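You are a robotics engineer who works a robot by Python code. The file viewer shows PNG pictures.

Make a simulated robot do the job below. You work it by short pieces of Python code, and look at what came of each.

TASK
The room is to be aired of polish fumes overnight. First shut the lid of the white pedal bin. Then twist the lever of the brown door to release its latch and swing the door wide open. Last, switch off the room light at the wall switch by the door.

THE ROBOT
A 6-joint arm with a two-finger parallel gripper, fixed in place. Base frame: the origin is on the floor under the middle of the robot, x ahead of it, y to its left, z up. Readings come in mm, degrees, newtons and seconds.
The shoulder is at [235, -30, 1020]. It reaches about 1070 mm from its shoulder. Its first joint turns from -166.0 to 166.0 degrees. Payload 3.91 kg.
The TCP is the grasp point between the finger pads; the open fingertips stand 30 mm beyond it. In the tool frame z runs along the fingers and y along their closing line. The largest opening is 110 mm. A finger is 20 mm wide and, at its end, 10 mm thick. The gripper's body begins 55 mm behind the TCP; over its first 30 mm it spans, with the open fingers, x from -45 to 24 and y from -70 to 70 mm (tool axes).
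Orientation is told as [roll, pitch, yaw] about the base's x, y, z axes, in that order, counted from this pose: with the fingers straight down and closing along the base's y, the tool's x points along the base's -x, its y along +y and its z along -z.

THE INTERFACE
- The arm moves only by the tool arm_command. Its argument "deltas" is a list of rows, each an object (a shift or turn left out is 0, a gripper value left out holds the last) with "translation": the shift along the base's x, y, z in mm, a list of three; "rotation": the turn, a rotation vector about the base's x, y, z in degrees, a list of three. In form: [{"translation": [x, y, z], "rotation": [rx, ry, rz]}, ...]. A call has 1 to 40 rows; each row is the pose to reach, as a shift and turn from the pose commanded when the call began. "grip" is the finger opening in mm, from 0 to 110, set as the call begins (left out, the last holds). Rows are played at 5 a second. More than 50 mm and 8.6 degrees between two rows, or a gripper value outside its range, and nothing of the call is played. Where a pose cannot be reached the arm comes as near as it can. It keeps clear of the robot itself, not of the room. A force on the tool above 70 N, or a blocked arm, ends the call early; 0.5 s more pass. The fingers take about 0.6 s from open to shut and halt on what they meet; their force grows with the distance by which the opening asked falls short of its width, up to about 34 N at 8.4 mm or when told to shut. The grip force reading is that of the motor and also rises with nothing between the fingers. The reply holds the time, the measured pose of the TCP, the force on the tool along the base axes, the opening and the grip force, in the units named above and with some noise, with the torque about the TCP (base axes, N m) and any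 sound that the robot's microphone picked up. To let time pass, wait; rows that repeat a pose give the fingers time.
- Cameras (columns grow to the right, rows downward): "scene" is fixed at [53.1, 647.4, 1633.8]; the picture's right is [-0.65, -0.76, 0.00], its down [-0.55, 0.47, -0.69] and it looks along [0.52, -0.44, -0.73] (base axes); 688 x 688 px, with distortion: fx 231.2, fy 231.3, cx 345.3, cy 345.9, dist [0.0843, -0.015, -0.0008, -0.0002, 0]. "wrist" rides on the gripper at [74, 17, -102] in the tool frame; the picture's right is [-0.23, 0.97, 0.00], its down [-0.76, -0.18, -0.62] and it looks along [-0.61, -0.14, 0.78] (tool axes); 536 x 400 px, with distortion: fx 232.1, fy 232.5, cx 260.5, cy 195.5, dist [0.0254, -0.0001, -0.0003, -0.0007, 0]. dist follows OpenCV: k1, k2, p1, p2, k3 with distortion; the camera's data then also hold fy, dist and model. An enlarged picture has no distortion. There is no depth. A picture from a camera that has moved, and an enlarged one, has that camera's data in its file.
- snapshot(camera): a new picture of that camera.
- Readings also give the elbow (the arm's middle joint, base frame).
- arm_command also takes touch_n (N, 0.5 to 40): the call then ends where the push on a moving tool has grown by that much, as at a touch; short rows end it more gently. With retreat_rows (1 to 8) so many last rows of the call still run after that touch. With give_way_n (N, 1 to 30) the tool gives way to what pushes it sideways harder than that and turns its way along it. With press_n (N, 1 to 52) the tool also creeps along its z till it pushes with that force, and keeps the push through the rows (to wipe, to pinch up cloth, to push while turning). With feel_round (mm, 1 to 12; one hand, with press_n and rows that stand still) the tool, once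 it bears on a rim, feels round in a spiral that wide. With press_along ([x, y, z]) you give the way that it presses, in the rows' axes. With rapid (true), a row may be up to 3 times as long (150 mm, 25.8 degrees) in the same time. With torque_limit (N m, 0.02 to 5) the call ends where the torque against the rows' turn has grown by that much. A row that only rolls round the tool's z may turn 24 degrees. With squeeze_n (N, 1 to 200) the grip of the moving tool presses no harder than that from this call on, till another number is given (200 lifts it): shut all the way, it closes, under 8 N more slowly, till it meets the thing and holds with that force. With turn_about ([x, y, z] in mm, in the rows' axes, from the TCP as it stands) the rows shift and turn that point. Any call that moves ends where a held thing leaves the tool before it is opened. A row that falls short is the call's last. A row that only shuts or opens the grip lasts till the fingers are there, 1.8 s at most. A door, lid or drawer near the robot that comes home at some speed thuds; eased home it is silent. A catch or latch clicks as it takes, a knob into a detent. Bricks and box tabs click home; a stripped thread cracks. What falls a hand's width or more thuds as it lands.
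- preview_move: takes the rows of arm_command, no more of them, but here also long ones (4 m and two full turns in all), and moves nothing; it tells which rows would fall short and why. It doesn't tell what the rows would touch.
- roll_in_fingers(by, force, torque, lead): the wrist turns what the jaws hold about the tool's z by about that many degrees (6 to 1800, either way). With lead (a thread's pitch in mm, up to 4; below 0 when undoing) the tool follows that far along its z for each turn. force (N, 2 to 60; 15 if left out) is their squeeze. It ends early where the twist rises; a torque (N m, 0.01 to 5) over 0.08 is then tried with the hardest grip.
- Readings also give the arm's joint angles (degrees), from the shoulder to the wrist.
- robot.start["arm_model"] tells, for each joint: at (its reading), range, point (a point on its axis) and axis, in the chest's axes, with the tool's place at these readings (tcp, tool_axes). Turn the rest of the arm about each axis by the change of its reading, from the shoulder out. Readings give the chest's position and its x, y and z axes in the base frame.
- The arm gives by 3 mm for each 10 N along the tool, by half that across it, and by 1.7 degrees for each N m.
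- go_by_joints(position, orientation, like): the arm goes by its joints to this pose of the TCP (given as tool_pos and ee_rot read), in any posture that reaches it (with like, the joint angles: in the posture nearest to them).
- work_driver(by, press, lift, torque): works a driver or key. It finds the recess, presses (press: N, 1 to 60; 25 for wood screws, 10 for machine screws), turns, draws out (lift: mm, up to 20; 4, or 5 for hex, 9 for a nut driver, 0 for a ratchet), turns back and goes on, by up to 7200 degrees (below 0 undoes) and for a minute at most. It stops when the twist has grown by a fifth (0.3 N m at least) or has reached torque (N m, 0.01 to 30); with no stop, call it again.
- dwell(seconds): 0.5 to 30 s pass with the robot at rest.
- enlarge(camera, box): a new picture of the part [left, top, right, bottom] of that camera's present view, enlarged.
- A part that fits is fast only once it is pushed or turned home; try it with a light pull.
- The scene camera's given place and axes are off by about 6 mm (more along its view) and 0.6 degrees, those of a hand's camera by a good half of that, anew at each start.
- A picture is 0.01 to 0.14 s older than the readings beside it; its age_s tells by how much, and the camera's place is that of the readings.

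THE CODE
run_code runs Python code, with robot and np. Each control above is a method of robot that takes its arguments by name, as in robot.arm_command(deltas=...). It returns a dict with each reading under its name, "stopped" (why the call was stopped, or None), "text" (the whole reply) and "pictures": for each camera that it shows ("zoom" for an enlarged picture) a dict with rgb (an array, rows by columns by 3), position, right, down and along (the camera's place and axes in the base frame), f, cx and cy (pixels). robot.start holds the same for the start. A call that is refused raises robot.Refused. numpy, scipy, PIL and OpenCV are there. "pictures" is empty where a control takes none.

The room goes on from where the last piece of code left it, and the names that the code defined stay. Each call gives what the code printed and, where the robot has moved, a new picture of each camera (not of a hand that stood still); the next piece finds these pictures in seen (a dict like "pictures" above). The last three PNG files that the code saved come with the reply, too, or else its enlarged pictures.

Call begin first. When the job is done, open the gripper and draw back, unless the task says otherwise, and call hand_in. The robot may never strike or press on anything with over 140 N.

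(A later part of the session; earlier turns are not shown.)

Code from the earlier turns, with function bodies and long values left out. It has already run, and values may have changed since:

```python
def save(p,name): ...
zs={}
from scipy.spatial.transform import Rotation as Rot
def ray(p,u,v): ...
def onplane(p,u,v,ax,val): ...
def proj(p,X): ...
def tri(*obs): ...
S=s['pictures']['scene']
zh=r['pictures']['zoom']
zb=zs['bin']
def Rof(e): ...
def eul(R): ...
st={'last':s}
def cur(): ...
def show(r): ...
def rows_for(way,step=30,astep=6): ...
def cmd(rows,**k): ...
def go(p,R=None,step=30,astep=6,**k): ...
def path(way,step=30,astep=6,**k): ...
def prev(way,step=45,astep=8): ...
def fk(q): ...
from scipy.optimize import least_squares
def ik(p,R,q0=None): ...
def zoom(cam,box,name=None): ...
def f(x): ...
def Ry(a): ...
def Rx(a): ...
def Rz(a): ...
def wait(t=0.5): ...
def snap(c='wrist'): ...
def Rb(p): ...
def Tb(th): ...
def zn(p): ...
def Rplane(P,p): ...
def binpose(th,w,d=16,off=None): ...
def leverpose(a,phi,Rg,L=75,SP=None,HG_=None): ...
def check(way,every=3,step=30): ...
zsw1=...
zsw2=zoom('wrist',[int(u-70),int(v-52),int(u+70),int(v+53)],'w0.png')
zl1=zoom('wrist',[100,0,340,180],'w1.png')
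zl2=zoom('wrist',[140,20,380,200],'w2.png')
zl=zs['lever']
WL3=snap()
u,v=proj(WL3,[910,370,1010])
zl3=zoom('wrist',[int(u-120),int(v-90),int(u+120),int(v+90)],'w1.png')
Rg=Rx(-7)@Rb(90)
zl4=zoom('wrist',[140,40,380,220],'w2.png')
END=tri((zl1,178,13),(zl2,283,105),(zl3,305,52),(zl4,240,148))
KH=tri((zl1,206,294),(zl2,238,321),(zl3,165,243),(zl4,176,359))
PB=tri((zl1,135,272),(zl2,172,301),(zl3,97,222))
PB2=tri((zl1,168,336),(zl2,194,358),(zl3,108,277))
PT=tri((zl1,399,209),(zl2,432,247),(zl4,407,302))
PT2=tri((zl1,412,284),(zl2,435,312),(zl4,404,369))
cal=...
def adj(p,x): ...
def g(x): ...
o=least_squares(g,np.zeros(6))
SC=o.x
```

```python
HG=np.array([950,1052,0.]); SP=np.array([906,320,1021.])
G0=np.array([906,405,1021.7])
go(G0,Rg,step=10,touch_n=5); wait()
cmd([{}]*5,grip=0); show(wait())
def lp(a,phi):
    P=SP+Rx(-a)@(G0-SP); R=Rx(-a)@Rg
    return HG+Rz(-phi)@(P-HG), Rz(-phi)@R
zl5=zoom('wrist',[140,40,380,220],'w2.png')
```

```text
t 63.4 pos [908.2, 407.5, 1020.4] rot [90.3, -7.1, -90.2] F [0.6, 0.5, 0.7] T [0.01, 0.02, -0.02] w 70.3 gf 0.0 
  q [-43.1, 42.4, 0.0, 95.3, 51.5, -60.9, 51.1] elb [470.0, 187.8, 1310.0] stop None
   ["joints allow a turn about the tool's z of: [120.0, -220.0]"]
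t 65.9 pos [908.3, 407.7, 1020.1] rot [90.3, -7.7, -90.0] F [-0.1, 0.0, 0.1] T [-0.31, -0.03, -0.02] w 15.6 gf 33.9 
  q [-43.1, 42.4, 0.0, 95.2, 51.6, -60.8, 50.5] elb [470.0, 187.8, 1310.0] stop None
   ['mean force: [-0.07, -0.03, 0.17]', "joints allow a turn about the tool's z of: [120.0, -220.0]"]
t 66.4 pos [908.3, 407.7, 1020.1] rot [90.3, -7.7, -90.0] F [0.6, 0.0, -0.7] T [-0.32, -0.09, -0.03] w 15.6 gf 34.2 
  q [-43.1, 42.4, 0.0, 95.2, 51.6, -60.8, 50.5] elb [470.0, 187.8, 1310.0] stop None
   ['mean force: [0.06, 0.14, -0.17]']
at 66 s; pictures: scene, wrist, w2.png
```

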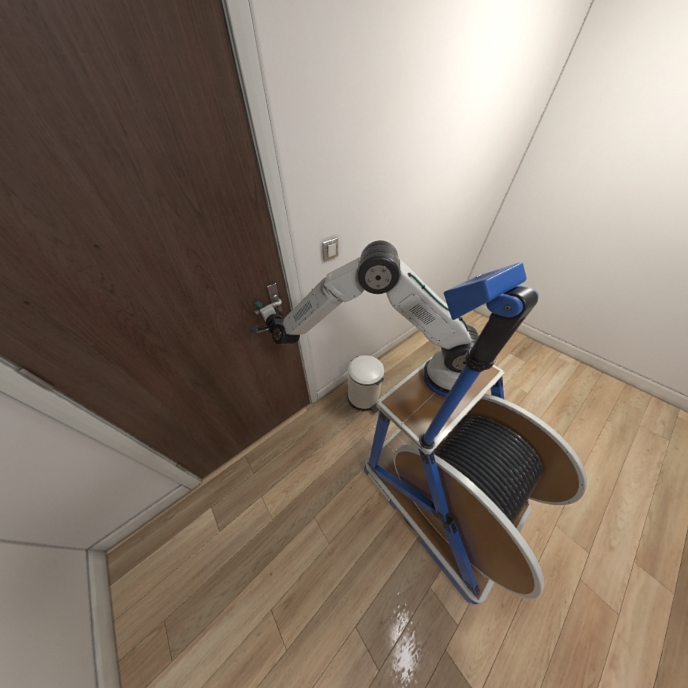

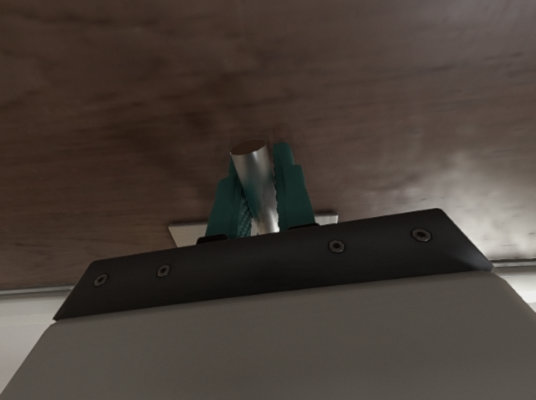

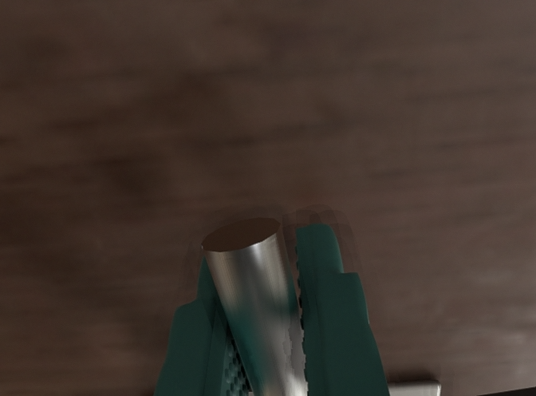

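```python
G0,Rg=cur(); SP[0]=G0[0]
def rel(poses,base):
    p0,Ra=base
    return [{'translation':[float(x) for x in P-p0],'rotation':[float(x) for x in Rot.from_matrix(R@Ra.T).as_rotvec(degrees=True)]} for P,R in poses]
def quiet(rows,**k):
    r=robot.arm_command(deltas=rows,**k); st['last']=r; return r
def heard(r): return [l for l in r['text'].split('\n') if 'heard' in l]
A=0
for a1 in (8,16,24,30,34,38,42,46):
    r=quiet(rel([lp(a,0) for a in np.linspace(A,a1,5)[1:]]+[lp(a1,0)]*2,lp(A,0)))
    A=a1
    P,R=cur();F=np.array(r['mean force']);T=np.array(r['ft_torque'])
    M=T[0]+np.cross((P-SP)/1000,F)[0]
    print(a1,P,r['ee_rot'],F,T.tolist(),'M',round(M,2),r['gripper_width'],r['stopped'],heard(r))
    if np.linalg.norm(F)>28 or r['stopped']: break
```

```text
8 [ 907.2  407.5 1010.6] [90.3, -15.3, -90.1] [-0.1  3.2  1.2] [0.01, -0.12, -0.01] M 0.15 15.6 None []
16 [906.  405.1 998. ] [90.2, -23.4, -90.2] [0.2 4.8 2.5] [-0.14, 0.23, -0.03] M 0.18 15.6 None []
24 [906.7 399.9 985.9] [90.1, -31.8, -90.1] [1.6 6.  3.9] [-0.26, -0.13, -0.2] M 0.27 15.6 None []
30 [906.5 396.9 977.1] [90.0, -38.1, -90.1] [0.3 6.1 6. ] [-0.41, 0.15, -0.05] M 0.32 15.6 None []
34 [907.6 394.3 973.4] [90.1, -41.7, -90.2] [0.6 5.7 6.2] [-0.4, 0.22, -0.07] M 0.33 15.6 None []
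38 [905.9 390.  967.6] [90.1, -45.5, -90.2] [0.5 5.8 4.1] [-0.25, 0.16, -0.2] M 0.35 15.6 None []
42 [905.8 389.2 965.6] [90.1, -48.4, -90.2] [0.3 8.9 6.5] [0.36, 0.02, -0.15] M 1.3 15.6 None []
46 [906.2 387.7 966.7] [90.5, -51.6, -90.3] [ 1.4 20.6 17.5] [0.86, 0.15, -0.19] M 3.16 16.6 None []
at 77 s; pictures: scene, wrist
```

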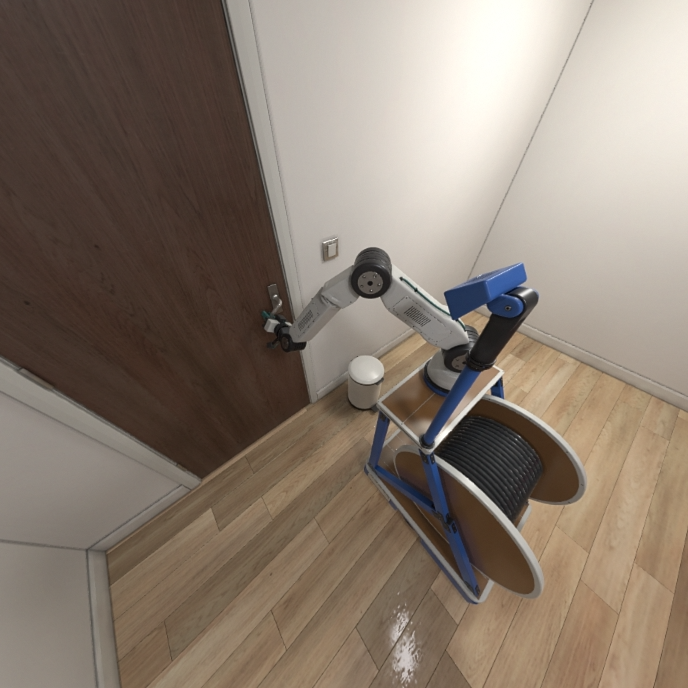

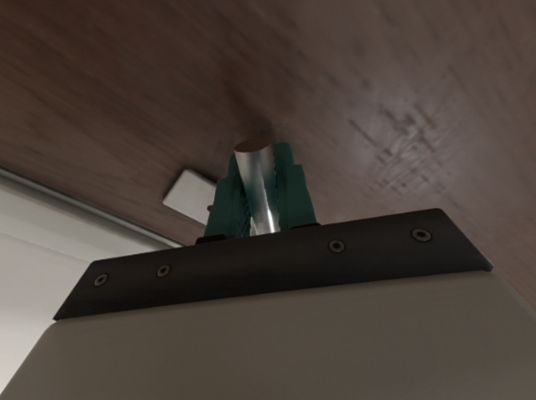

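```python
def rep(r,tag=''):
    print(tag,r['tool_pos'],r['ee_rot'],'F',r.get('mean force',r['wrist_force']),'T',r['ft_torque'],'w',r['gripper_width'],r['stopped'],heard(r))
r=quiet(rel([lp(43,0),lp(41,0),lp(41,0),lp(41,0)],lp(46,0)));rep(r)
A=41;PH=0
for p1 in (1,2.5,5):
    r=quiet(rel([lp(A,p) for p in np.linspace(PH,p1,7)[1:]]+[lp(A,p1)]*2,lp(A,PH)),touch_n=22); rep(r,p1)
    if r['stopped']: break
    PH=p1
z2=zoom('scene',[235,270,335,370],'s.png')
```

```text
[906.5, 388.0, 966.4] [90.2, -48.5, -90.0] F [0.83, 11.69, 4.88] T [0.0, 0.06, -0.13] w 15.9 None []
1 [894.7, 387.8, 965.1] [90.2, -48.4, -91.0] F [1.3, 11.18, 6.89] T [-0.06, 0.14, -0.1] w 15.9 None []
2.5 [876.9, 390.5, 964.6] [90.4, -48.3, -92.7] F [1.41, 9.68, 5.66] T [0.02, 0.21, -0.21] w 15.9 None []
5 [847.5, 394.3, 965.5] [90.4, -48.3, -95.2] F [2.26, 12.58, 7.35] T [-0.02, 0.17, -0.26] w 15.9 None []
at 83 s; pictures: scene, wrist, s.png
```

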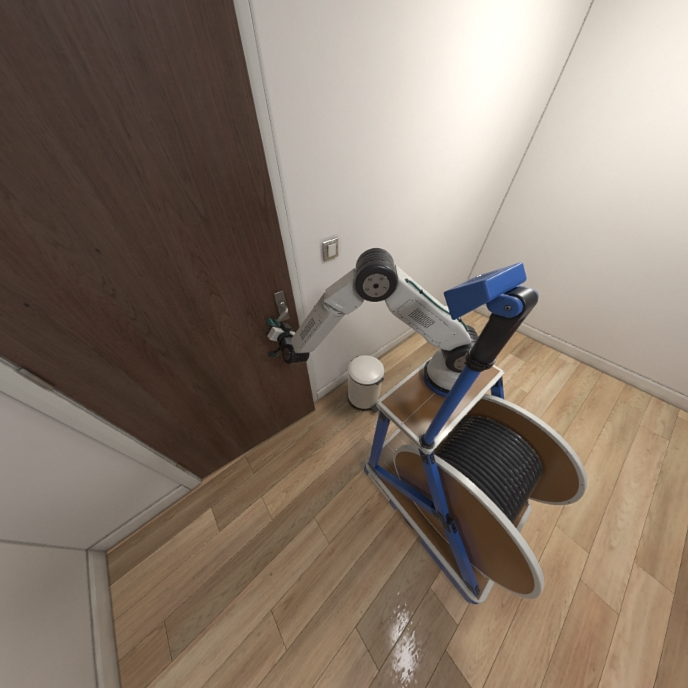

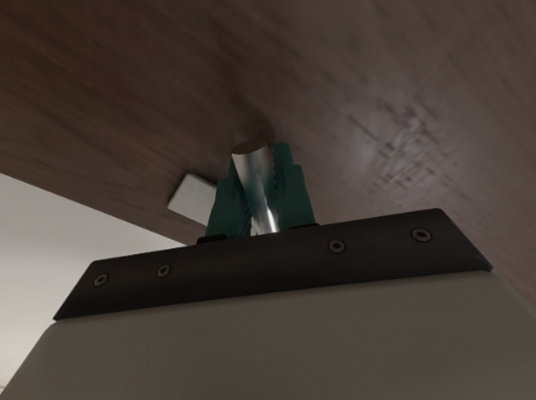

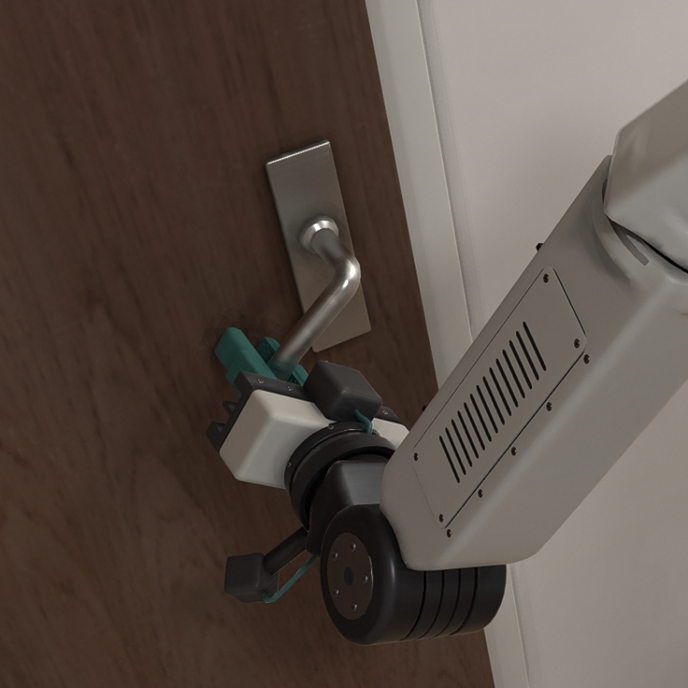

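```python
r=quiet(rel([lp(A,p) for p in np.linspace(5,8,7)[1:]]+[lp(A,8)]*2,lp(A,5)),touch_n=22); rep(r)
r=quiet(rel([lp(a,8) for a in np.linspace(41,1,11)[1:]]+[lp(1,8)]*2,lp(41,8))); rep(r)
A=1;PH=8
print(robot.preview_move(deltas=rel([lp(A,p) for p in range(9,40)],lp(A,PH)))['text'])
def segd(a,b,p):
    t=np.clip((p-a)@(b-a)/((b-a)@(b-a)),0,1); return np.linalg.norm(a+t*(b-a)-p)
q=st['last']['joint angles']
for p in range(8,40,4):
    q,e=ik(*lp(A,p),q); pts=fk(q)[2]; E=HG+Rz(-p)@np.array([8,-790,0.])
    print(p,q,'elb',pts[3],'wr',pts[5],'edge',E[:2],round(segd(pts[3][:2],pts[5][:2],E[:2])))
```

```text
[815.2, 399.6, 965.4] [90.3, -48.3, -98.3] F [2.25, 10.81, 6.03] T [0.01, -0.02, -0.12] w 15.9 None []
 [817.6, 419.3, 1019.3] [90.2, -8.6, -98.0] F [1.1, 7.94, 1.85] T [-0.13, 0.14, -0.16] w 15.9 None ['heard: thud']
every row is in reach
8 [-51.4  39.8   0.  100.9  65.2 -71.4  46.2] elb [ 426.2  210.1 1324. ] wr [ 616.   448.1 1017.5] edge [848.  268.6] 293
12 [-55.9  39.4   0.  101.7  72.3 -76.6  44.6] elb [ 405.5  222.5 1326.3] wr [ 574.7  472.9 1017.5] edge [793.6 277.6] 291
16 [-60.5  39.6   0.  101.2  79.2 -81.7  43. ] elb [ 385.7  236.3 1324.9] wr [ 535.2  500.5 1017.5] edge [739.9 290.4] 282
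20 [-64.9  40.5   0.   99.4  85.8 -86.9  41.4] elb [ 366.8  251.5 1320. ] wr [ 497.7  530.7 1017.5] edge [687.3 306.9] 267
24 [-69.   42.1   0.   96.2  92.  -92.2  39.7] elb [ 349.1  267.9 1311.4] wr [ 462.5  563.6 1017.5] edge [636. 327.] 247
28 [-72.8  44.4   0.   91.7  97.6 -97.6  37.9] elb [ 332.5  285.4 1298.6] wr [ 429.6  598.8 1017.5] edge [586.2 350.7] 223
32 [ -76.1   47.3    0.    85.8  102.4 -103.3   35.8] elb [ 317.3  304.  1281.3] wr [ 399.3  636.2 1017.5] edge [538.1 377.8] 197
36 [ -79.    51.     0.    78.4  106.2 -109.2   33.4] elb [ 303.4  323.6 1258.6] wr [ 371.6  675.6 1017.5] edge [492.1 408.2] 169
at 88 s; pictures: scene, wrist
```

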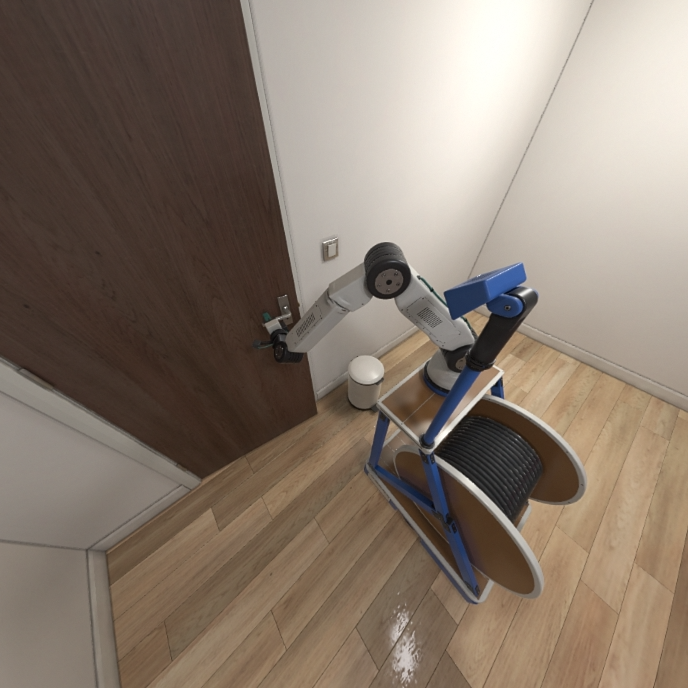

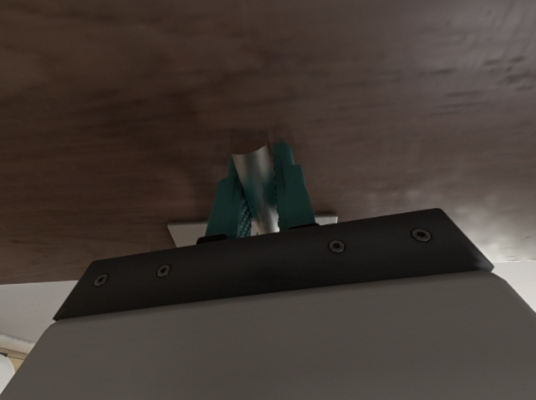

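```python
def ease(a,b,n): 
    t=np.arange(1,n+1)/n; return a+(b-a)*(1-np.cos(np.pi*t))/2
for p1 in (15,22,30):
    r=quiet(rel([lp(A,p) for p in ease(PH,p1,14)]+[lp(A,p1)]*2,lp(A,PH))); rep(r,p1); PH=p1
    if r['stopped'] or np.linalg.norm(r['mean force'])>22: break
show(wait())
```

```text
15 [741.0, 440.8, 1020.1] [90.3, -8.6, -105.2] F [1.69, 4.14, 1.31] T [-0.02, 0.05, -0.17] w 15.9 None []
22 [670.1, 470.2, 1020.0] [90.2, -8.6, -112.1] F [5.58, 9.99, 2.82] T [-0.11, 0.18, -0.22] w 15.9 None []
30 [591.0, 516.2, 1020.2] [90.4, -8.5, -120.3] F [6.48, 8.62, 3.16] T [-0.14, 0.14, -0.24] w 15.9 None []
t 97.9 pos [591.0, 516.2, 1020.2] rot [90.4, -8.5, -120.3] F [7.0, 8.6, 3.8] T [-0.13, 0.18, -0.23] w 15.9 gf 34.2 
  q [-74.5, 45.7, 0.0, 88.9, 100.2, -100.7, 36.9] elb [325.4, 294.0, 1291.9] stop None
   ['mean force: [5.62, 7.56, 2.94]']
at 98 s; pictures: scene, wrist
```

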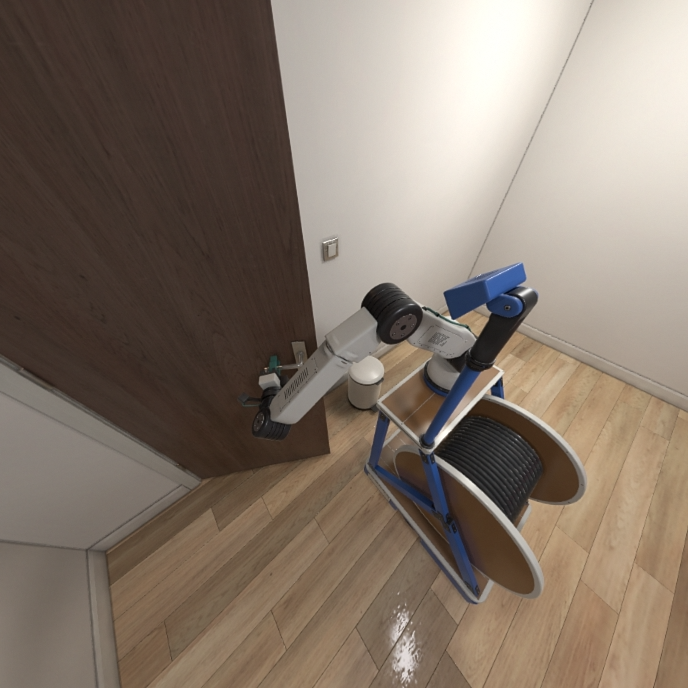

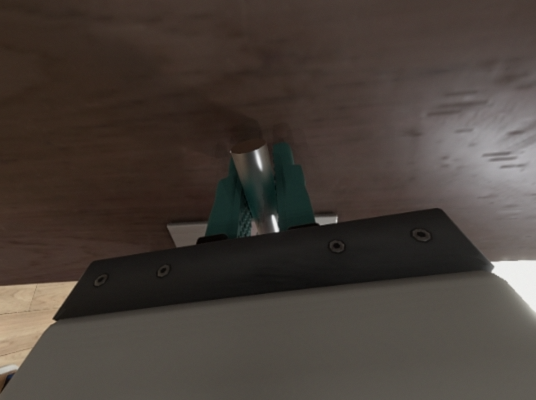

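```python
r=quiet([{}]*5,grip=60); rep(r); Wa=snap(); wait(1.5)
P,R=cur()
way=[(P-R[:,2]*60,R)]; check(way,1); prev(way)
path(way,step=12); show(wait(2))
Wb=snap()
z2=zoom('scene',[240,300,400,460],'s.png')
```

```text
[591.1, 516.4, 1020.0] [90.4, -8.6, -120.3] F [-0.1, -0.13, 0.2] T [0.0, -0.02, -0.02] w 59.6 None []
0 [ 565.1  531.5 1019.8] [ -77.    46.8    0.    86.7  101.8 -102.7   36.2] 0.0 elb [ 311.6  303.  1284.4] wr [ 388.   634.7 1018.4]
1 [ 539.2  546.6 1019.6] [ -79.4   47.8    0.    84.6  103.3 -104.6   35.5] 0.0 elb [ 298.6  310.6 1278. ] wr [ 362.1  649.8 1018.2]
every row is in reach
t 103.1 pos [539.9, 543.7, 1017.9] rot [90.3, -8.6, -120.2] F [0.7, 0.5, 0.9] T [0.0, -0.03, -0.03] w 59.6 gf 0.0 
  q [-79.3, 47.6, 0.0, 85.3, 103.3, -104.4, 36.0] elb [300.0, 308.9, 1280.9] stop None
   ["joints allow a turn about the tool's z of: [130.0, -200.0]"]
t 105.1 pos [540.1, 543.6, 1017.8] rot [90.3, -8.7, -120.1] F [-0.3, -0.3, -1.1] T [0.03, 0.0, 0.02] w 59.6 gf 0.1 
  q [-79.3, 47.6, 0.0, 85.3, 103.3, -104.4, 36.0] elb [300.2, 310.1, 1277.9] stop None
   ['mean force: [-0.15, -0.08, -0.12]']
at 105 s; pictures: scene, wrist, s.png
```

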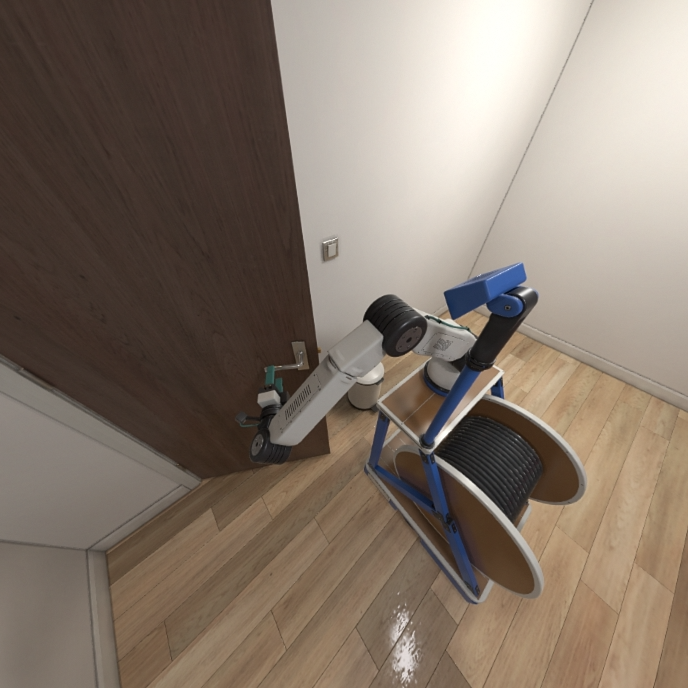

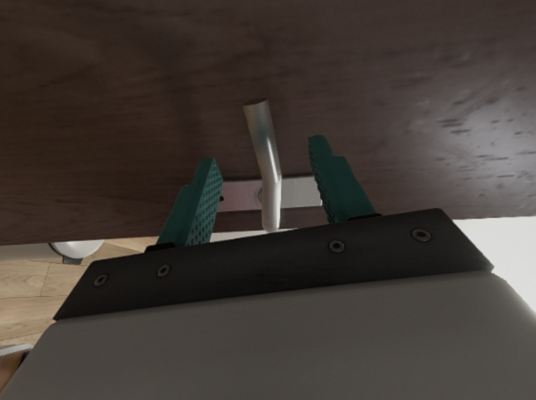

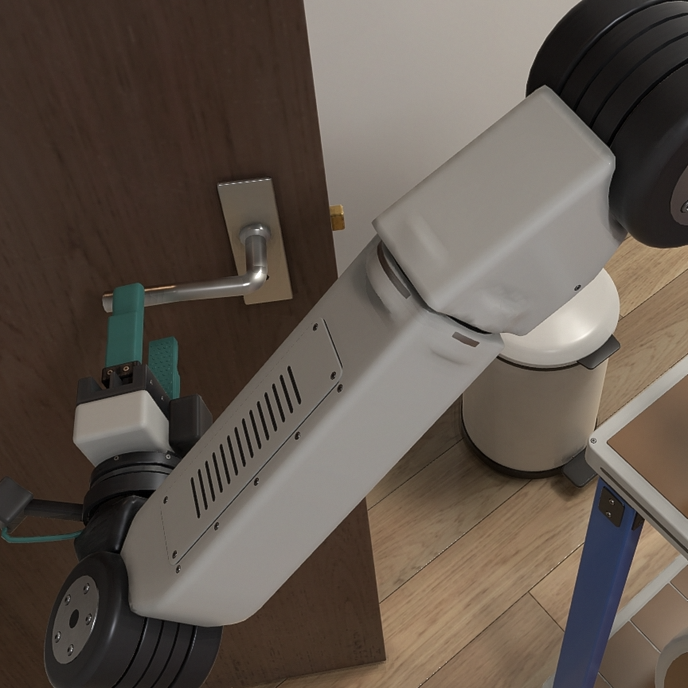

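```python
def boxd(P,lo,hi): return np.linalg.norm(np.maximum(0,np.maximum(lo-P,P-hi)),axis=1)
def spheres(q):
    P,R,pts=fk(q); out=[]
    def seg(a,b,r,n,nm): 
        for t in np.linspace(0,1,n): out.append((a+t*(b-a),r,nm))
    seg(pts[1],pts[3],80,6,'upper'); seg(pts[3],pts[4],80,3,'elbow'); seg(pts[4],pts[5],65,6,'fore'); seg(pts[5],P-R[:,2]*120,55,3,'wrist')
    for y in(-50,0,50): out.append((P+R@[-10,y,-80],40,'body'))
    out.append((P+R@[74,17,-102],28,'cam'))
    for y in(-8,8):
        for z in(-40,-10,20): out.append((P+R@[0,y,z],12,'fing'))
    return np.array([o[0] for o in out]),np.array([o[1] for o in out]),[o[2] for o in out]
def clear(q,phi):
    C,r,nm=spheres(q); D=(C-HG)@Rz(-phi)
    d={'door':boxd(D,np.array([8,-792,0]),np.array([52,0,2100]))-r,
       'lev':np.minimum(boxd(D,np.array([-60,-745,1005]),np.array([120,-612,1037])),boxd(D,np.array([15,-806,1005]),np.array([45,-790,1037])))-r,
       'wall':925-C[:,0]-r,
       'mast':np.minimum(boxd(C,np.array([85,165,780]),np.array([155,235,1400])),boxd(C,np.array([130,120,1370]),np.array([210,280,1430])))-r}
    return {k:(int(v.min()),nm[v.argmin()]) for k,v in d.items()}
def Rt(az,dn=0,roll=0): return Rz(az)@Rb(90-dn)@Rz(roll)
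def fromW(W,az,dn=0,roll=0):
    R=Rt(az,dn,roll); return np.array(W,float)+205*R[:,2],R
def check2(way,phi,every=2,step=30,q=None):
    p0,Ra=cur(); q=st['last']['joint angles']; rows=rows_for(way,step)
    for i,r in enumerate(rows):
        P=p0+r['translation'];R=Rot.from_rotvec(r['rotation'],degrees=True).as_matrix()@Ra
        q,e=ik(P,R,q)
        if i%every==0 or i==len(rows)-1: print(i,P,q,round(e,1),clear(q,phi))
print(clear(st['last']['joint angles'],30))
way=[fromW([360,560,1050],-42,25),fromW([360,420,1100],-48,30),fromW([400,290,1150],-45,25),fromW([520,130,1180],-35,15),fromW([590,0,1180],0,10)]
check2(way,30); prev(way)
```

```text
{'door': (76, 'fing'), 'lev': (8, 'fing'), 'wall': (355, 'fing'), 'mast': (38, 'upper')}
0 [ 531.7  522.  1006.9] [ -79.3   45.5    0.    88.4  108.9 -102.3   40.3] 0.0 {'door': (72, 'fing'), 'lev': (4, 'fing'), 'wall': (363, 'fing'), 'mast': (37, 'upper')}
2 [514.9 478.8 985.1] [-79.   41.    0.   95.1 119.3 -96.7  48.3] 0.0 {'door': (65, 'fing'), 'lev': (7, 'fing'), 'wall': (380, 'fing'), 'mast': (19, 'upper')}
4 [498.1 435.7 963.4] [-78.   36.    0.  102.3 128.3 -89.2  54.8] 0.0 {'door': (58, 'fing'), 'lev': (31, 'fing'), 'wall': (398, 'fing'), 'mast': (8, 'upper')}
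6 [491.6 386.5 974.7] [-77.1  30.1   0.  110.2 129.9 -87.   56.9] 0.0 {'door': (42, 'fing'), 'lev': (39, 'cam'), 'wall': (405, 'fing'), 'mast': (1, 'upper')}
8 [485.2 337.3 986.1] [-75.9  24.2   0.  117.6 131.4 -85.1  58.2] 0.0 {'door': (60, 'fing'), 'lev': (18, 'cam'), 'wall': (412, 'fing'), 'mast': (-3, 'upper')}
10 [478.8 288.1 997.5] [-74.5  18.1   0.  124.5 132.6 -83.4  58.9] 0.0 {'door': (59, 'cam'), 'lev': (37, 'cam'), 'wall': (416, 'cam'), 'mast': (-8, 'upper')}
12 [ 496.3  244.9 1019.5] [-71.2  12.5   0.  129.7 128.6 -83.1  57. ] 0.0 {'door': (38, 'cam'), 'lev': (52, 'cam'), 'wall': (402, 'fing'), 'mast': (-8, 'upper')}
14 [ 513.8  201.8 1041.4] [-67.3   6.8   0.  134.4 124.2 -82.7  54.5] 0.0 {'door': (43, 'cam'), 'lev': (61, 'cam'), 'wall': (384, 'fing'), 'mast': (3, 'elbow')}
16 [ 531.4  158.6 1063.4] [-62.7   1.    0.  138.4 119.3 -81.9  51.2] 0.0 {'door': (69, 'cam'), 'lev': (91, 'cam'), 'wall': (366, 'fing'), 'mast': (11, 'elbow')}
18 [ 569.1  123.1 1079.3] [-55.3  -2.2   0.  140.5 110.8 -78.3  47.9] 0.0 {'door': (84, 'cam'), 'lev': (111, 'cam'), 'wall': (328, 'fing'), 'mast': (28, 'elbow')}
20 [ 606.8   87.5 1095.2] [-47.1  -4.7   0.  141.8 101.8 -73.5  45.1] 0.0 {'door': (110, 'cam'), 'lev': (141, 'cam'), 'wall': (289, 'fing'), 'mast': (42, 'elbow')}
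22 [ 644.5   52.  1111. ] [-38.3  -6.2   0.  142.   92.5 -67.7  43.3] 0.0 {'door': (136, 'fore'), 'lev': (166, 'fore'), 'wall': (251, 'fing'), 'mast': (54, 'elbow')}
24 [ 682.2   16.4 1126.9] [-29.3  -6.6   0.  141.2  82.8 -61.3  42.9] 0.0 {'door': (159, 'fore'), 'lev': (190, 'fore'), 'wall': (213, 'fing'), 'mast': (62, 'elbow')}
26 [ 718.8   10.9 1132.8] [-21.7  -7.1   0.  141.6  65.2 -49.2  48.6] 0.0 {'door': (193, 'fore'), 'lev': (220, 'fore'), 'wall': (174, 'fing'), 'mast': (69, 'elbow')}
28 [ 755.3    5.5 1138.6] [-13.2  -5.9   0.  140.4  40.5 -39.1  62.1] 0.0 {'door': (226, 'cam'), 'lev': (255, 'fore'), 'wall': (136, 'fing'), 'mast': (72, 'upper')}
30 [ 791.9    0.  1144.4] [ -4.8  -2.8   0.  137.2   8.3 -34.7  84. ] 0.0 {'door': (254, 'cam'), 'lev': (279, 'cam'), 'wall': (100, 'fing'), 'mast': (74, 'upper')}
every row is in reach
at 105 s; pictures: scene, wrist
```

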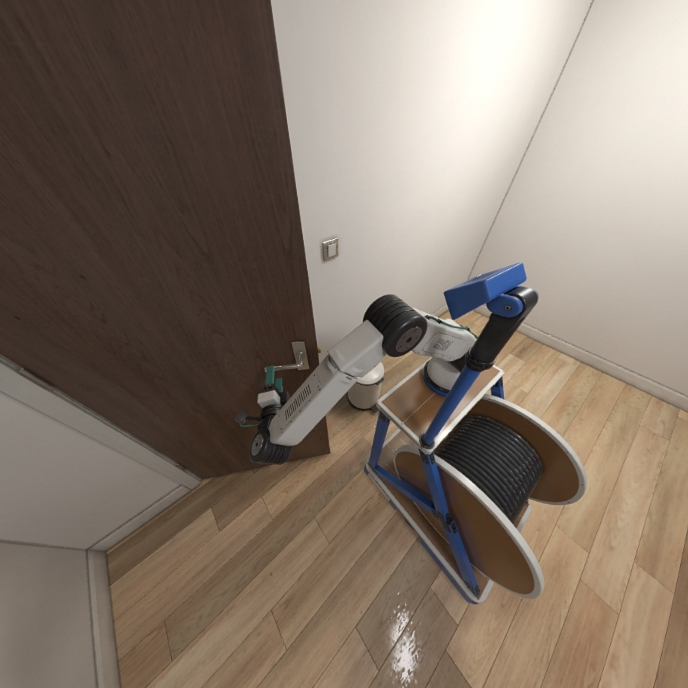

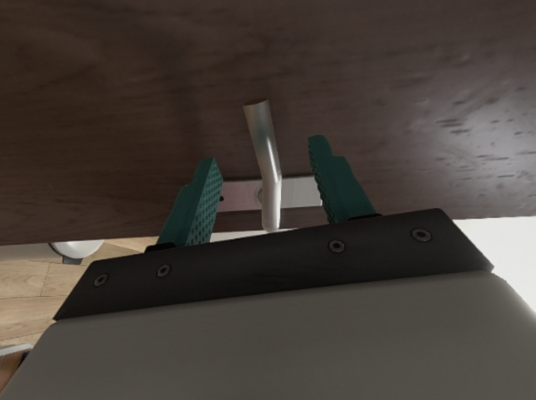

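```python
zm=zoom('scene',[420,240,560,380],'m.png')
Sa=adj(S,SC)
for z in (1360,1380,1400,1420,1440):
    print(z,[onplane(Sa,*uv,2,z)[:2] for uv in [(445,292),(523,263),(452,318),(527,281)]])
def clr(q,phi):
    C,r,nm=spheres(q); D=(C-HG)@Rz(-phi)
    return np.array([(boxd(D,np.array([8,-792,0]),np.array([52,0,2100]))-r).min(),
       (np.minimum(boxd(D,np.array([-60,-745,1005]),np.array([120,-612,1037])),boxd(D,np.array([15,-806,1005]),np.array([45,-790,1037])))-r).min(),
       (np.minimum(boxd(C,np.array([85,165,780]),np.array([155,235,1400])),boxd(C,np.array([130,120,1370]),np.array([210,280,1430])))-r).min()])
way=[fromW([365,610,1010],-42,25),fromW([390,530,990],-50,42,-20),fromW([405,400,1000],-55,45,-50),fromW([450,270,1040],-50,40,-50),fromW([540,130,1120],-35,20,-20),fromW([590,0,1180],0,10)]
check2(way,30); 
```

```text
1360 [array([246.5, 221.9]), array([197.7,  -5.1]), array([190. , 283.8]), array([158.4,  66. ])]
1380 [array([233.2, 252.2]), array([187.9,  41.3]), array([180.7, 309.7]), array([151.3, 107.4])]
1400 [array([219.9, 282.4]), array([178. ,  87.8]), array([171.4, 335.6]), array([144.3, 148.8])]
1420 [array([206.6, 312.7]), array([168.2, 134.3]), array([162.2, 361.4]), array([137.3, 190.2])]
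1440 [array([193.3, 343. ]), array([158.4, 180.7]), array([152.9, 387.3]), array([130.3, 231.6])]
0 [532.7 532.  998.9] [ -79.4   47.2    0.    86.3  108.9 -102.5   40. ] 0.0 {'door': (76, 'fing'), 'lev': (8, 'fing'), 'wall': (362, 'fing'), 'mast': (37, 'upper')}
2 [517.9 508.8 961.1] [-79.2  46.1   0.   89.  119.4 -97.3  47.6] 0.0 {'door': (77, 'fing'), 'lev': (34, 'fing'), 'wall': (377, 'fing'), 'mast': (37, 'upper')}
4 [503.1 485.7 923.4] [-78.5  44.5   0.   92.8 128.7 -90.1  54.2] 0.0 {'door': (78, 'fing'), 'lev': (56, 'body'), 'wall': (393, 'fing'), 'mast': (36, 'upper')}
6 [495.5 449.5 888.1] [-76.9  41.7   0.  100.  134.2 -80.5  48.5] 0.0 {'door': (67, 'fing'), 'lev': (35, 'body'), 'wall': (401, 'fing'), 'mast': (31, 'upper')}
8 [487.9 413.3 852.8] [-74.5  39.8   0.  106.3 139.7 -71.3  41. ] 0.0 {'door': (57, 'fing'), 'lev': (37, 'body'), 'wall': (404, 'cam'), 'mast': (36, 'upper')}
10 [488.  360.5 853.7] [-72.4  35.3   0.  114.8 139.1 -66.8  31.6] 0.0 {'door': (40, 'body'), 'lev': (46, 'body'), 'wall': (398, 'body'), 'mast': (32, 'upper')}
12 [488.1 307.7 854.6] [-69.9  31.3   0.  122.6 138.2 -62.9  21.8] 0.0 {'door': (28, 'body'), 'lev': (51, 'body'), 'wall': (390, 'body'), 'mast': (33, 'upper')}
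14 [498.6 259.3 863.9] [-66.5  27.3   0.  128.9 134.9 -60.7  16.5] 0.0 {'door': (40, 'body'), 'lev': (49, 'body'), 'wall': (377, 'body'), 'mast': (35, 'upper')}
16 [519.5 215.5 881.6] [-62.2  23.    0.  133.9 129.2 -59.9  15.8] 0.0 {'door': (35, 'cam'), 'lev': (60, 'body'), 'wall': (359, 'body'), 'mast': (31, 'upper')}
18 [540.5 171.6 899.4] [-57.2  18.8   0.  138.3 123.1 -59.2  14.6] 0.0 {'door': (52, 'cam'), 'lev': (64, 'fore'), 'wall': (341, 'body'), 'mast': (32, 'upper')}
20 [567.3 135.2 924. ] [-51.8  14.5   0.  141.3 115.4 -59.2  16. ] 0.0 {'door': (72, 'cam'), 'lev': (72, 'cam'), 'wall': (321, 'body'), 'mast': (36, 'upper')}
22 [599.9 106.3 955.4] [-46.3  10.4   0.  142.8 106.6 -59.7  19.9] 0.0 {'door': (88, 'cam'), 'lev': (79, 'cam'), 'wall': (295, 'fing'), 'mast': (42, 'upper')}
24 [632.5  77.4 986.9] [-40.3   7.    0.  143.4  97.6 -59.7  23.8] 0.0 {'door': (115, 'cam'), 'lev': (107, 'cam'), 'wall': (261, 'fing'), 'mast': (51, 'upper')}
26 [ 665.2   48.4 1018.4] [-34.    4.5   0.  143.1  88.6 -59.1  28. ] 0.0 {'door': (132, 'fore'), 'lev': (131, 'fore'), 'wall': (228, 'fing'), 'mast': (58, 'upper')}
28 [ 697.8   19.5 1049.9] [-27.7   2.9   0.  141.9  79.4 -58.1  32.9] 0.0 {'door': (153, 'fore'), 'lev': (157, 'fore'), 'wall': (196, 'fing'), 'mast': (64, 'upper')}
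30 [ 724.7   13.9 1076.9] [-21.7  -0.9   0.  142.1  65.3 -48.9  39.5] 0.0 {'door': (185, 'fore'), 'lev': (196, 'fore'), 'wall': (168, 'fing'), 'mast': (68, 'upper')}
32 [ 751.6    8.4 1103.9] [-15.   -3.    0.  141.1  46.7 -40.3  52. ] 0.0 {'door': (219, 'cam'), 'lev': (233, 'cam'), 'wall': (140, 'fing'), 'mast': (71, 'upper')}
34 [ 778.4    2.8 1130.9] [ -8.1  -3.3   0.  138.8  22.  -35.1  72. ] 0.0 {'door': (242, 'cam'), 'lev': (263, 'cam'), 'wall': (113, 'fing'), 'mast': (72, 'upper')}
35 [ 791.9    0.  1144.4] [ -4.8  -2.8   0.  137.2   8.3 -34.7  84. ] 0.0 {'door': (254, 'cam'), 'lev': (279, 'cam'), 'wall': (100, 'fing'), 'mast': (74, 'upper')}
at 105 s; pictures: m.png
```

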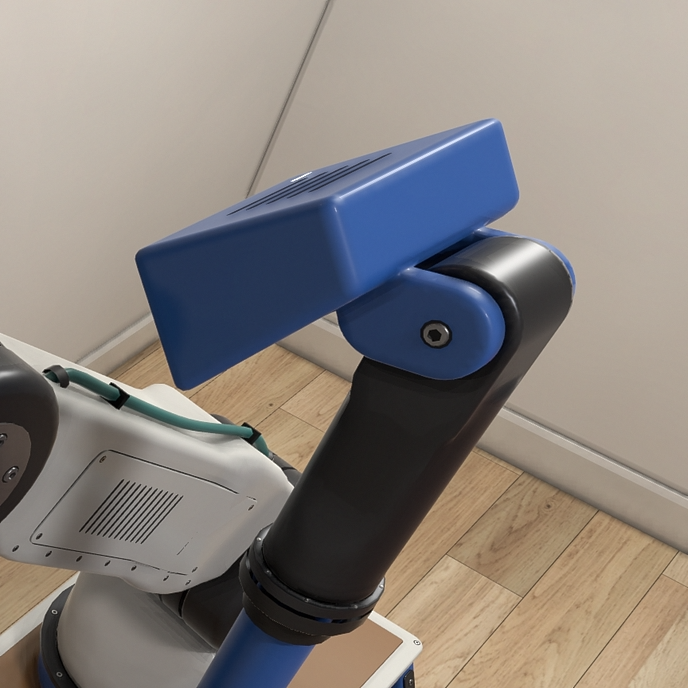

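```python
zma=adj(zm,SC)
for z in (1400,1420,1440,1450):
    a=onplane(zma,335,200,2,z);b=onplane(zma,497,121,2,z)
    print(z,a,b,(a+b)/2,'front',onplane(zma,137,258,1,a[1]),onplane(zma,183,389,1,a[1]))
print(onplane(Sa,428,443,2,800),onplane(zma,435,335,1,235))
```

```text
1400 [ 192.7  196.3 1400. ] [ 179.7   87.9 1400. ] [ 186.2  142.1 1400. ] front [ 259.2  196.3 1339.8] [ 217.5  196.3 1290.1]
1420 [ 181.7  233.8 1420. ] [ 169.8  134.4 1420. ] [ 175.7  184.1 1420. ] front [ 242.6  233.8 1364.8] [ 204.4  233.8 1319.2]
1440 [ 170.6  271.2 1440. ] [ 159.8  180.8 1440. ] [ 165.2  226.  1440. ] front [ 226.   271.2 1389.9] [ 191.3  271.2 1348.4]
1450 [ 165.1  289.9 1450. ] [ 154.8  204.1 1450. ] [ 160.  247. 1450.] front [ 217.7  289.9 1402.4] [ 184.7  289.9 1362.9]
[122.1 221.8 800. ] [ 132.   235.  1390.9]
at 105 s; pictures: none, as the robot has not moved
```

```python
def parts(q,phi):
    C,r,nm=spheres(q); D=(C-HG)@Rz(-phi)
    return {'door':boxd(D,np.array([8,-792,0]),np.array([52,0,2100]))-r,
       'lev':np.minimum(boxd(D,np.array([-60,-745,1005]),np.array([120,-612,1037])),boxd(D,np.array([15,-806,1005]),np.array([45,-790,1037])))-r,
       'wall':925-C[:,0]-r,
       'mast':np.minimum(boxd(C,np.array([95,190,780]),np.array([155,252,1400])),boxd(C,np.array([110,175,1345]),np.array([230,275,1440])))-r},nm
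def clear(q,phi):
    d,nm=parts(q,phi); return {k:(int(v.min()),nm[v.argmin()]) for k,v in d.items()}
way=[fromW([365,620,1000],-40,25),fromW([385,540,970],-52,45,0),fromW([395,400,960],-60,48,0),fromW([440,270,980],-55,42,0),fromW([540,130,1080],-35,20,0),fromW([590,0,1180],0,10)]
check2(way,30)
print()
way=[fromW([365,620,1000],-40,25),fromW([385,540,970],-52,45,20),fromW([395,400,960],-60,48,45),fromW([440,270,980],-55,42,45),fromW([540,130,1080],-35,20,20),fromW([590,0,1180],0,10)]
check2(way,30)
```

```text
0 [533.5 535.  996.9] [ -79.4   47.6    0.    85.9  108.6 -102.2   39.8] 0.0 {'door': (77, 'fing'), 'lev': (9, 'fing'), 'wall': (361, 'fing'), 'mast': (20, 'upper')}
2 [520.4 517.8 955.1] [-79.3  47.2   0.   87.8 118.6 -96.7  47. ] 0.0 {'door': (79, 'fing'), 'lev': (40, 'fing'), 'wall': (375, 'fing'), 'mast': (18, 'upper')}
4 [507.3 500.6 913.4] [-78.7  46.4   0.   90.7 127.3 -89.2  53.3] 0.0 {'door': (82, 'fing'), 'lev': (60, 'body'), 'wall': (389, 'fing'), 'mast': (16, 'upper')}
6 [494.1 470.7 878. ] [-77.6  44.7   0.   96.1 134.1 -81.9  57.8] 0.0 {'door': (79, 'fing'), 'lev': (55, 'body'), 'wall': (403, 'fing'), 'mast': (12, 'upper')}
8 [480.9 440.7 842.7] [-76.1  43.2   0.  101.7 140.1 -73.4  61.2] 0.0 {'door': (77, 'fing'), 'lev': (62, 'body'), 'wall': (402, 'cam'), 'mast': (12, 'upper')}
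10 [472.1 396.9 821.6] [-74.3  40.7   0.  109.2 142.9 -66.3  64.4] 0.0 {'door': (67, 'fing'), 'lev': (80, 'body'), 'wall': (400, 'cam'), 'mast': (12, 'upper')}
12 [467.8 339.  814.6] [-72.2  37.3   0.  118.  142.6 -61.2  68.3] 0.0 {'door': (59, 'cam'), 'lev': (77, 'fore'), 'wall': (398, 'cam'), 'mast': (14, 'upper')}
14 [463.6 281.2 807.7] [-69.6  34.3   0.  126.2 141.5 -56.   72. ] 0.0 {'door': (33, 'cam'), 'lev': (77, 'fore'), 'wall': (397, 'cam'), 'mast': (21, 'upper')}
16 [484.9 235.9 819.4] [-65.6  31.3   0.  131.6 135.3 -55.   72.8] 0.0 {'door': (29, 'cam'), 'lev': (80, 'fore'), 'wall': (380, 'cam'), 'mast': (23, 'upper')}
18 [506.1 190.5 831.1] [-61.   28.5   0.  136.5 128.2 -54.2  73.7] 0.0 {'door': (54, 'cam'), 'lev': (77, 'fore'), 'wall': (362, 'cam'), 'mast': (31, 'upper')}
20 [527.4 145.2 842.8] [-55.6  25.8   0.  140.9 120.4 -53.7  74.6] 0.0 {'door': (82, 'cam'), 'lev': (79, 'fore'), 'wall': (345, 'cam'), 'mast': (44, 'upper')}
22 [565.3 117.3 880. ] [-50.4  21.4   0.  142.6 111.3 -57.3  72. ] 0.0 {'door': (91, 'fore'), 'lev': (78, 'fore'), 'wall': (320, 'cam'), 'mast': (55, 'upper')}
24 [603.1  89.3 917.1] [-44.6  17.1   0.  143.7 101.8 -59.8  68.8] 0.0 {'door': (103, 'fore'), 'lev': (89, 'fore'), 'wall': (294, 'cam'), 'mast': (69, 'upper')}
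26 [641.   61.4 954.2] [-38.1  13.2   0.  144.2  91.6 -60.9  65.3] 0.0 {'door': (119, 'fore'), 'lev': (106, 'fore'), 'wall': (255, 'fing'), 'mast': (84, 'upper')}
28 [678.9  33.5 991.3] [-31.2   9.9   0.  143.8  80.9 -60.4  62.1] 0.0 {'door': (140, 'fore'), 'lev': (130, 'fore'), 'wall': (216, 'fing'), 'mast': (98, 'upper')}
30 [ 711.2   16.7 1029.1] [-25.    5.9   0.  143.5  68.4 -56.5  60.5] 0.0 {'door': (168, 'fore'), 'lev': (164, 'fore'), 'wall': (183, 'fing'), 'mast': (107, 'upper')}
32 [ 738.1   11.1 1067.5] [-18.8   1.4   0.  143.1  52.8 -48.8  62. ] 0.0 {'door': (201, 'fore'), 'lev': (204, 'fore'), 'wall': (154, 'fing'), 'mast': (116, 'upper')}
34 [ 765.     5.6 1106. ] [-11.8  -1.6   0.  141.   33.5 -40.7  69. ] 0.0 {'door': (231, 'cam'), 'lev': (246, 'cam'), 'wall': (127, 'fing'), 'mast': (122, 'upper')}
36 [ 791.9    0.  1144.4] [ -4.8  -2.8   0.  137.2   8.3 -34.7  84. ] 0.0 {'door': (254, 'cam'), 'lev': (279, 'cam'), 'wall': (100, 'fing'), 'mast': (124, 'upper')}

0 [533.5 535.  996.9] [ -79.4   47.6    0.    85.9  108.6 -102.2   39.8] 0.0 {'door': (77, 'fing'), 'lev': (9, 'fing'), 'wall': (361, 'fing'), 'mast': (20, 'upper')}
2 [520.4 517.8 955.1] [-79.3  47.2   0.   87.8 118.6 -96.7  47. ] 0.0 {'door': (79, 'fing'), 'lev': (40, 'fing'), 'wall': (375, 'fing'), 'mast': (18, 'upper')}
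4 [507.3 500.6 913.4] [-78.7  46.4   0.   90.7 127.3 -89.2  53.3] 0.0 {'door': (82, 'fing'), 'lev': (60, 'body'), 'wall': (389, 'fing'), 'mast': (16, 'upper')}
6 [496.3 475.6 883.9] [-77.7  45.4   0.   94.6 133.4 -84.1  63.6] 0.0 {'door': (80, 'fing'), 'lev': (58, 'body'), 'wall': (402, 'fing'), 'mast': (14, 'upper')}
8 [485.3 450.7 854.5] [-76.6  44.    0.   99.3 138.7 -77.2  73.3] 0.0 {'door': (78, 'fing'), 'lev': (65, 'body'), 'wall': (400, 'cam'), 'mast': (13, 'upper')}
10 [474.2 425.8 825. ] [-75.2  42.6   0.  104.6 142.9 -68.8  82.4] 0.0 {'door': (77, 'fing'), 'lev': (67, 'cam'), 'wall': (398, 'cam'), 'mast': (14, 'upper')}
12 [470.7 377.6 819.2] [-73.7  39.6   0.  112.1 142.9 -64.9  94.1] 0.0 {'door': (66, 'cam'), 'lev': (54, 'cam'), 'wall': (400, 'cam'), 'mast': (12, 'upper')}
14 [467.1 329.4 813.5] [-71.8  36.9   0.  119.3 142.5 -60.6 105.5] 0.0 {'door': (41, 'cam'), 'lev': (73, 'cam'), 'wall': (403, 'cam'), 'mast': (15, 'upper')}
16 [463.6 281.2 807.7] [-69.6  34.3   0.  126.2 141.5 -56.  117. ] 0.0 {'door': (56, 'cam'), 'lev': (77, 'fore'), 'wall': (408, 'cam'), 'mast': (21, 'upper')}
18 [484.9 235.9 819.4] [-65.6  31.3   0.  131.6 135.3 -55.  117.8] 0.0 {'door': (64, 'body'), 'lev': (80, 'fore'), 'wall': (390, 'cam'), 'mast': (23, 'upper')}
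20 [506.1 190.5 831.1] [-61.   28.5   0.  136.5 128.2 -54.2 118.7] 0.0 {'door': (74, 'body'), 'lev': (77, 'fore'), 'wall': (373, 'cam'), 'mast': (31, 'upper')}
22 [527.4 145.2 842.8] [-55.6  25.8   0.  140.9 120.4 -53.7 119.6] 0.0 {'door': (87, 'fore'), 'lev': (79, 'fore'), 'wall': (355, 'cam'), 'mast': (44, 'upper')}
24 [565.3 117.3 880. ] [-50.5  21.9   0.  142.1 112.1 -58.2 111.1] 0.0 {'door': (87, 'fore'), 'lev': (75, 'fore'), 'wall': (324, 'cam'), 'mast': (55, 'upper')}
26 [603.1  89.3 917.1] [-44.8  17.9   0.  143.1 102.8 -61.1 102.4] 0.0 {'door': (99, 'fore'), 'lev': (85, 'fore'), 'wall': (295, 'cam'), 'mast': (69, 'upper')}
28 [641.   61.4 954.2] [-38.5  13.9   0.  143.7  92.5 -62.2  93.6] 0.0 {'door': (115, 'fore'), 'lev': (102, 'fore'), 'wall': (258, 'fing'), 'mast': (83, 'upper')}
30 [678.9  33.5 991.3] [-31.4  10.2   0.  143.6  81.2 -61.1  84.9] 0.0 {'door': (138, 'fore'), 'lev': (128, 'fore'), 'wall': (219, 'fing'), 'mast': (97, 'upper')}
32 [ 709.6   17.1 1026.7] [-25.5   6.5   0.  143.5  69.  -57.8  78.5] 0.0 {'door': (165, 'fore'), 'lev': (160, 'fore'), 'wall': (186, 'fing'), 'mast': (107, 'upper')}
34 [ 733.1   12.2 1060.3] [-20.3   2.8   0.  143.5  55.4 -52.5  74.9] 0.0 {'door': (193, 'fore'), 'lev': (193, 'fore'), 'wall': (160, 'fing'), 'mast': (114, 'upper')}
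36 [ 756.6    7.3 1094. ] [-14.3  -0.3   0.  142.1  39.6 -45.4  74.3] 0.0 {'door': (223, 'fore'), 'lev': (231, 'fore'), 'wall': (136, 'fing'), 'mast': (120, 'upper')}
38 [ 780.1    2.4 1127.6] [ -8.   -2.3   0.  139.3  20.1 -37.9  78.9] 0.0 {'door': (244, 'cam'), 'lev': (266, 'cam'), 'wall': (111, 'fing'), 'mast': (123, 'upper')}
39 [ 791.9    0.  1144.4] [ -4.8  -2.8   0.  137.2   8.3 -34.7  84. ] 0.0 {'door': (254, 'cam'), 'lev': (279, 'cam'), 'wall': (100, 'fing'), 'mast': (124, 'upper')}
at 105 s; pictures: none, as the robot has not moved
```

```python
P,R=cur()
go(*fromW([362,645,1017],-40,3),step=10); 
r=quiet([{}]*4,grip=0); rep(r)
way=[fromW([378,615,1000],-45,25),fromW([398,540,970],-55,45,25),fromW([408,420,960],-62,48,50)]
check2(way,30); r=prev(way)
if 'every row is in reach' in r['text']:
    path(way,step=18,astep=4); show(wait())
z2=zoom('scene',[270,270,510,510],'s.png')
```

```text
t 106.3 pos [516.5, 513.4, 1008.1] rot [86.7, 0.4, -129.8] F [0.3, -0.5, -0.4] T [0.02, -0.03, 0.01] w 59.6 gf 0.1 
  q [-79.6, 47.0, 0.0, 86.0, 113.3, -108.6, 48.2] elb [295.6, 307.1, 1283.0] stop None
   ["joints allow a turn about the tool's z of: [120.0, -220.0]"]
 [516.7, 513.9, 1008.0] [86.7, 0.2, -129.8] F [-0.17, 0.04, -0.05] T [0.02, 0.0, -0.01] w 0.0 None []
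0 [514.9 506.3 984.3] [ -79.2   47.     0.    86.9  118.  -104.7   50.2] 0.0 {'door': (79, 'fing'), 'lev': (16, 'fing'), 'wall': (382, 'fing'), 'mast': (17, 'upper')}
2 [511.2 491.2 937. ] [-78.2  46.4   0.   89.6 126.4 -96.   53.9] 0.0 {'door': (74, 'fing'), 'lev': (57, 'fing'), 'wall': (386, 'fing'), 'mast': (18, 'upper')}
4 [505.3 474.7 900.7] [-77.1  45.9   0.   92.5 132.7 -89.   60.1] 0.0 {'door': (72, 'fing'), 'lev': (49, 'body'), 'wall': (393, 'fing'), 'mast': (20, 'upper')}
6 [497.3 456.9 875.5] [-76.1  45.1   0.   95.7 137.3 -83.7  69.7] 0.0 {'door': (71, 'fing'), 'lev': (52, 'body'), 'wall': (390, 'cam'), 'mast': (20, 'upper')}
8 [489.2 439.1 850.3] [-75.1  44.    0.   99.6 141.2 -77.2  79. ] 0.0 {'door': (70, 'fing'), 'lev': (55, 'cam'), 'wall': (388, 'cam'), 'mast': (20, 'upper')}
10 [481.1 421.3 825. ] [-74.   42.9   0.  104.  144.1 -69.6  88. ] 0.0 {'door': (70, 'fing'), 'lev': (57, 'cam'), 'wall': (389, 'cam'), 'mast': (21, 'upper')}
12 [478.2 380.5 819.2] [-72.6  40.4   0.  110.3 144.3 -66.1  99.1] 0.0 {'door': (56, 'cam'), 'lev': (49, 'cam'), 'wall': (391, 'cam'), 'mast': (20, 'upper')}
14 [475.3 339.7 813.5] [-70.9  38.    0.  116.5 144.1 -62.2 110. ] 0.0 {'door': (35, 'cam'), 'lev': (63, 'fore'), 'wall': (396, 'cam'), 'mast': (22, 'upper')}
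16 [472.4 298.9 807.7] [-69.   35.8   0.  122.6 143.4 -58.  120.9] 0.0 {'door': (45, 'cam'), 'lev': (61, 'fore'), 'wall': (402, 'cam'), 'mast': (27, 'upper')}
every row is in reach
t 113.4 pos [470.3, 299.6, 806.4] rot [30.1, 31.0, 166.1] F [0.5, 0.1, 0.5] T [-0.02, 0.02, 0.0] w 0.0 gf 26.5 
  q [-69.1, 36.0, 0.0, 122.5, 143.7, -58.1, 121.3] elb [338.9, 237.7, 1344.9] stop None
   ["joints allow a turn about the tool's z of: [50.0, -290.0]"]
t 113.9 pos [470.4, 299.6, 806.2] rot [30.1, 30.9, 166.1] F [-0.1, -0.1, 0.1] T [0.0, 0.0, 0.02] w 0.0 gf 26.1 
  q [-69.1, 36.0, 0.0, 122.4, 143.7, -58.1, 121.1] elb [335.9, 236.5, 1340.8] stop None
   ['mean force: [0.13, 0.02, -0.03]']
at 114 s; pictures: scene, wrist, s.png
```

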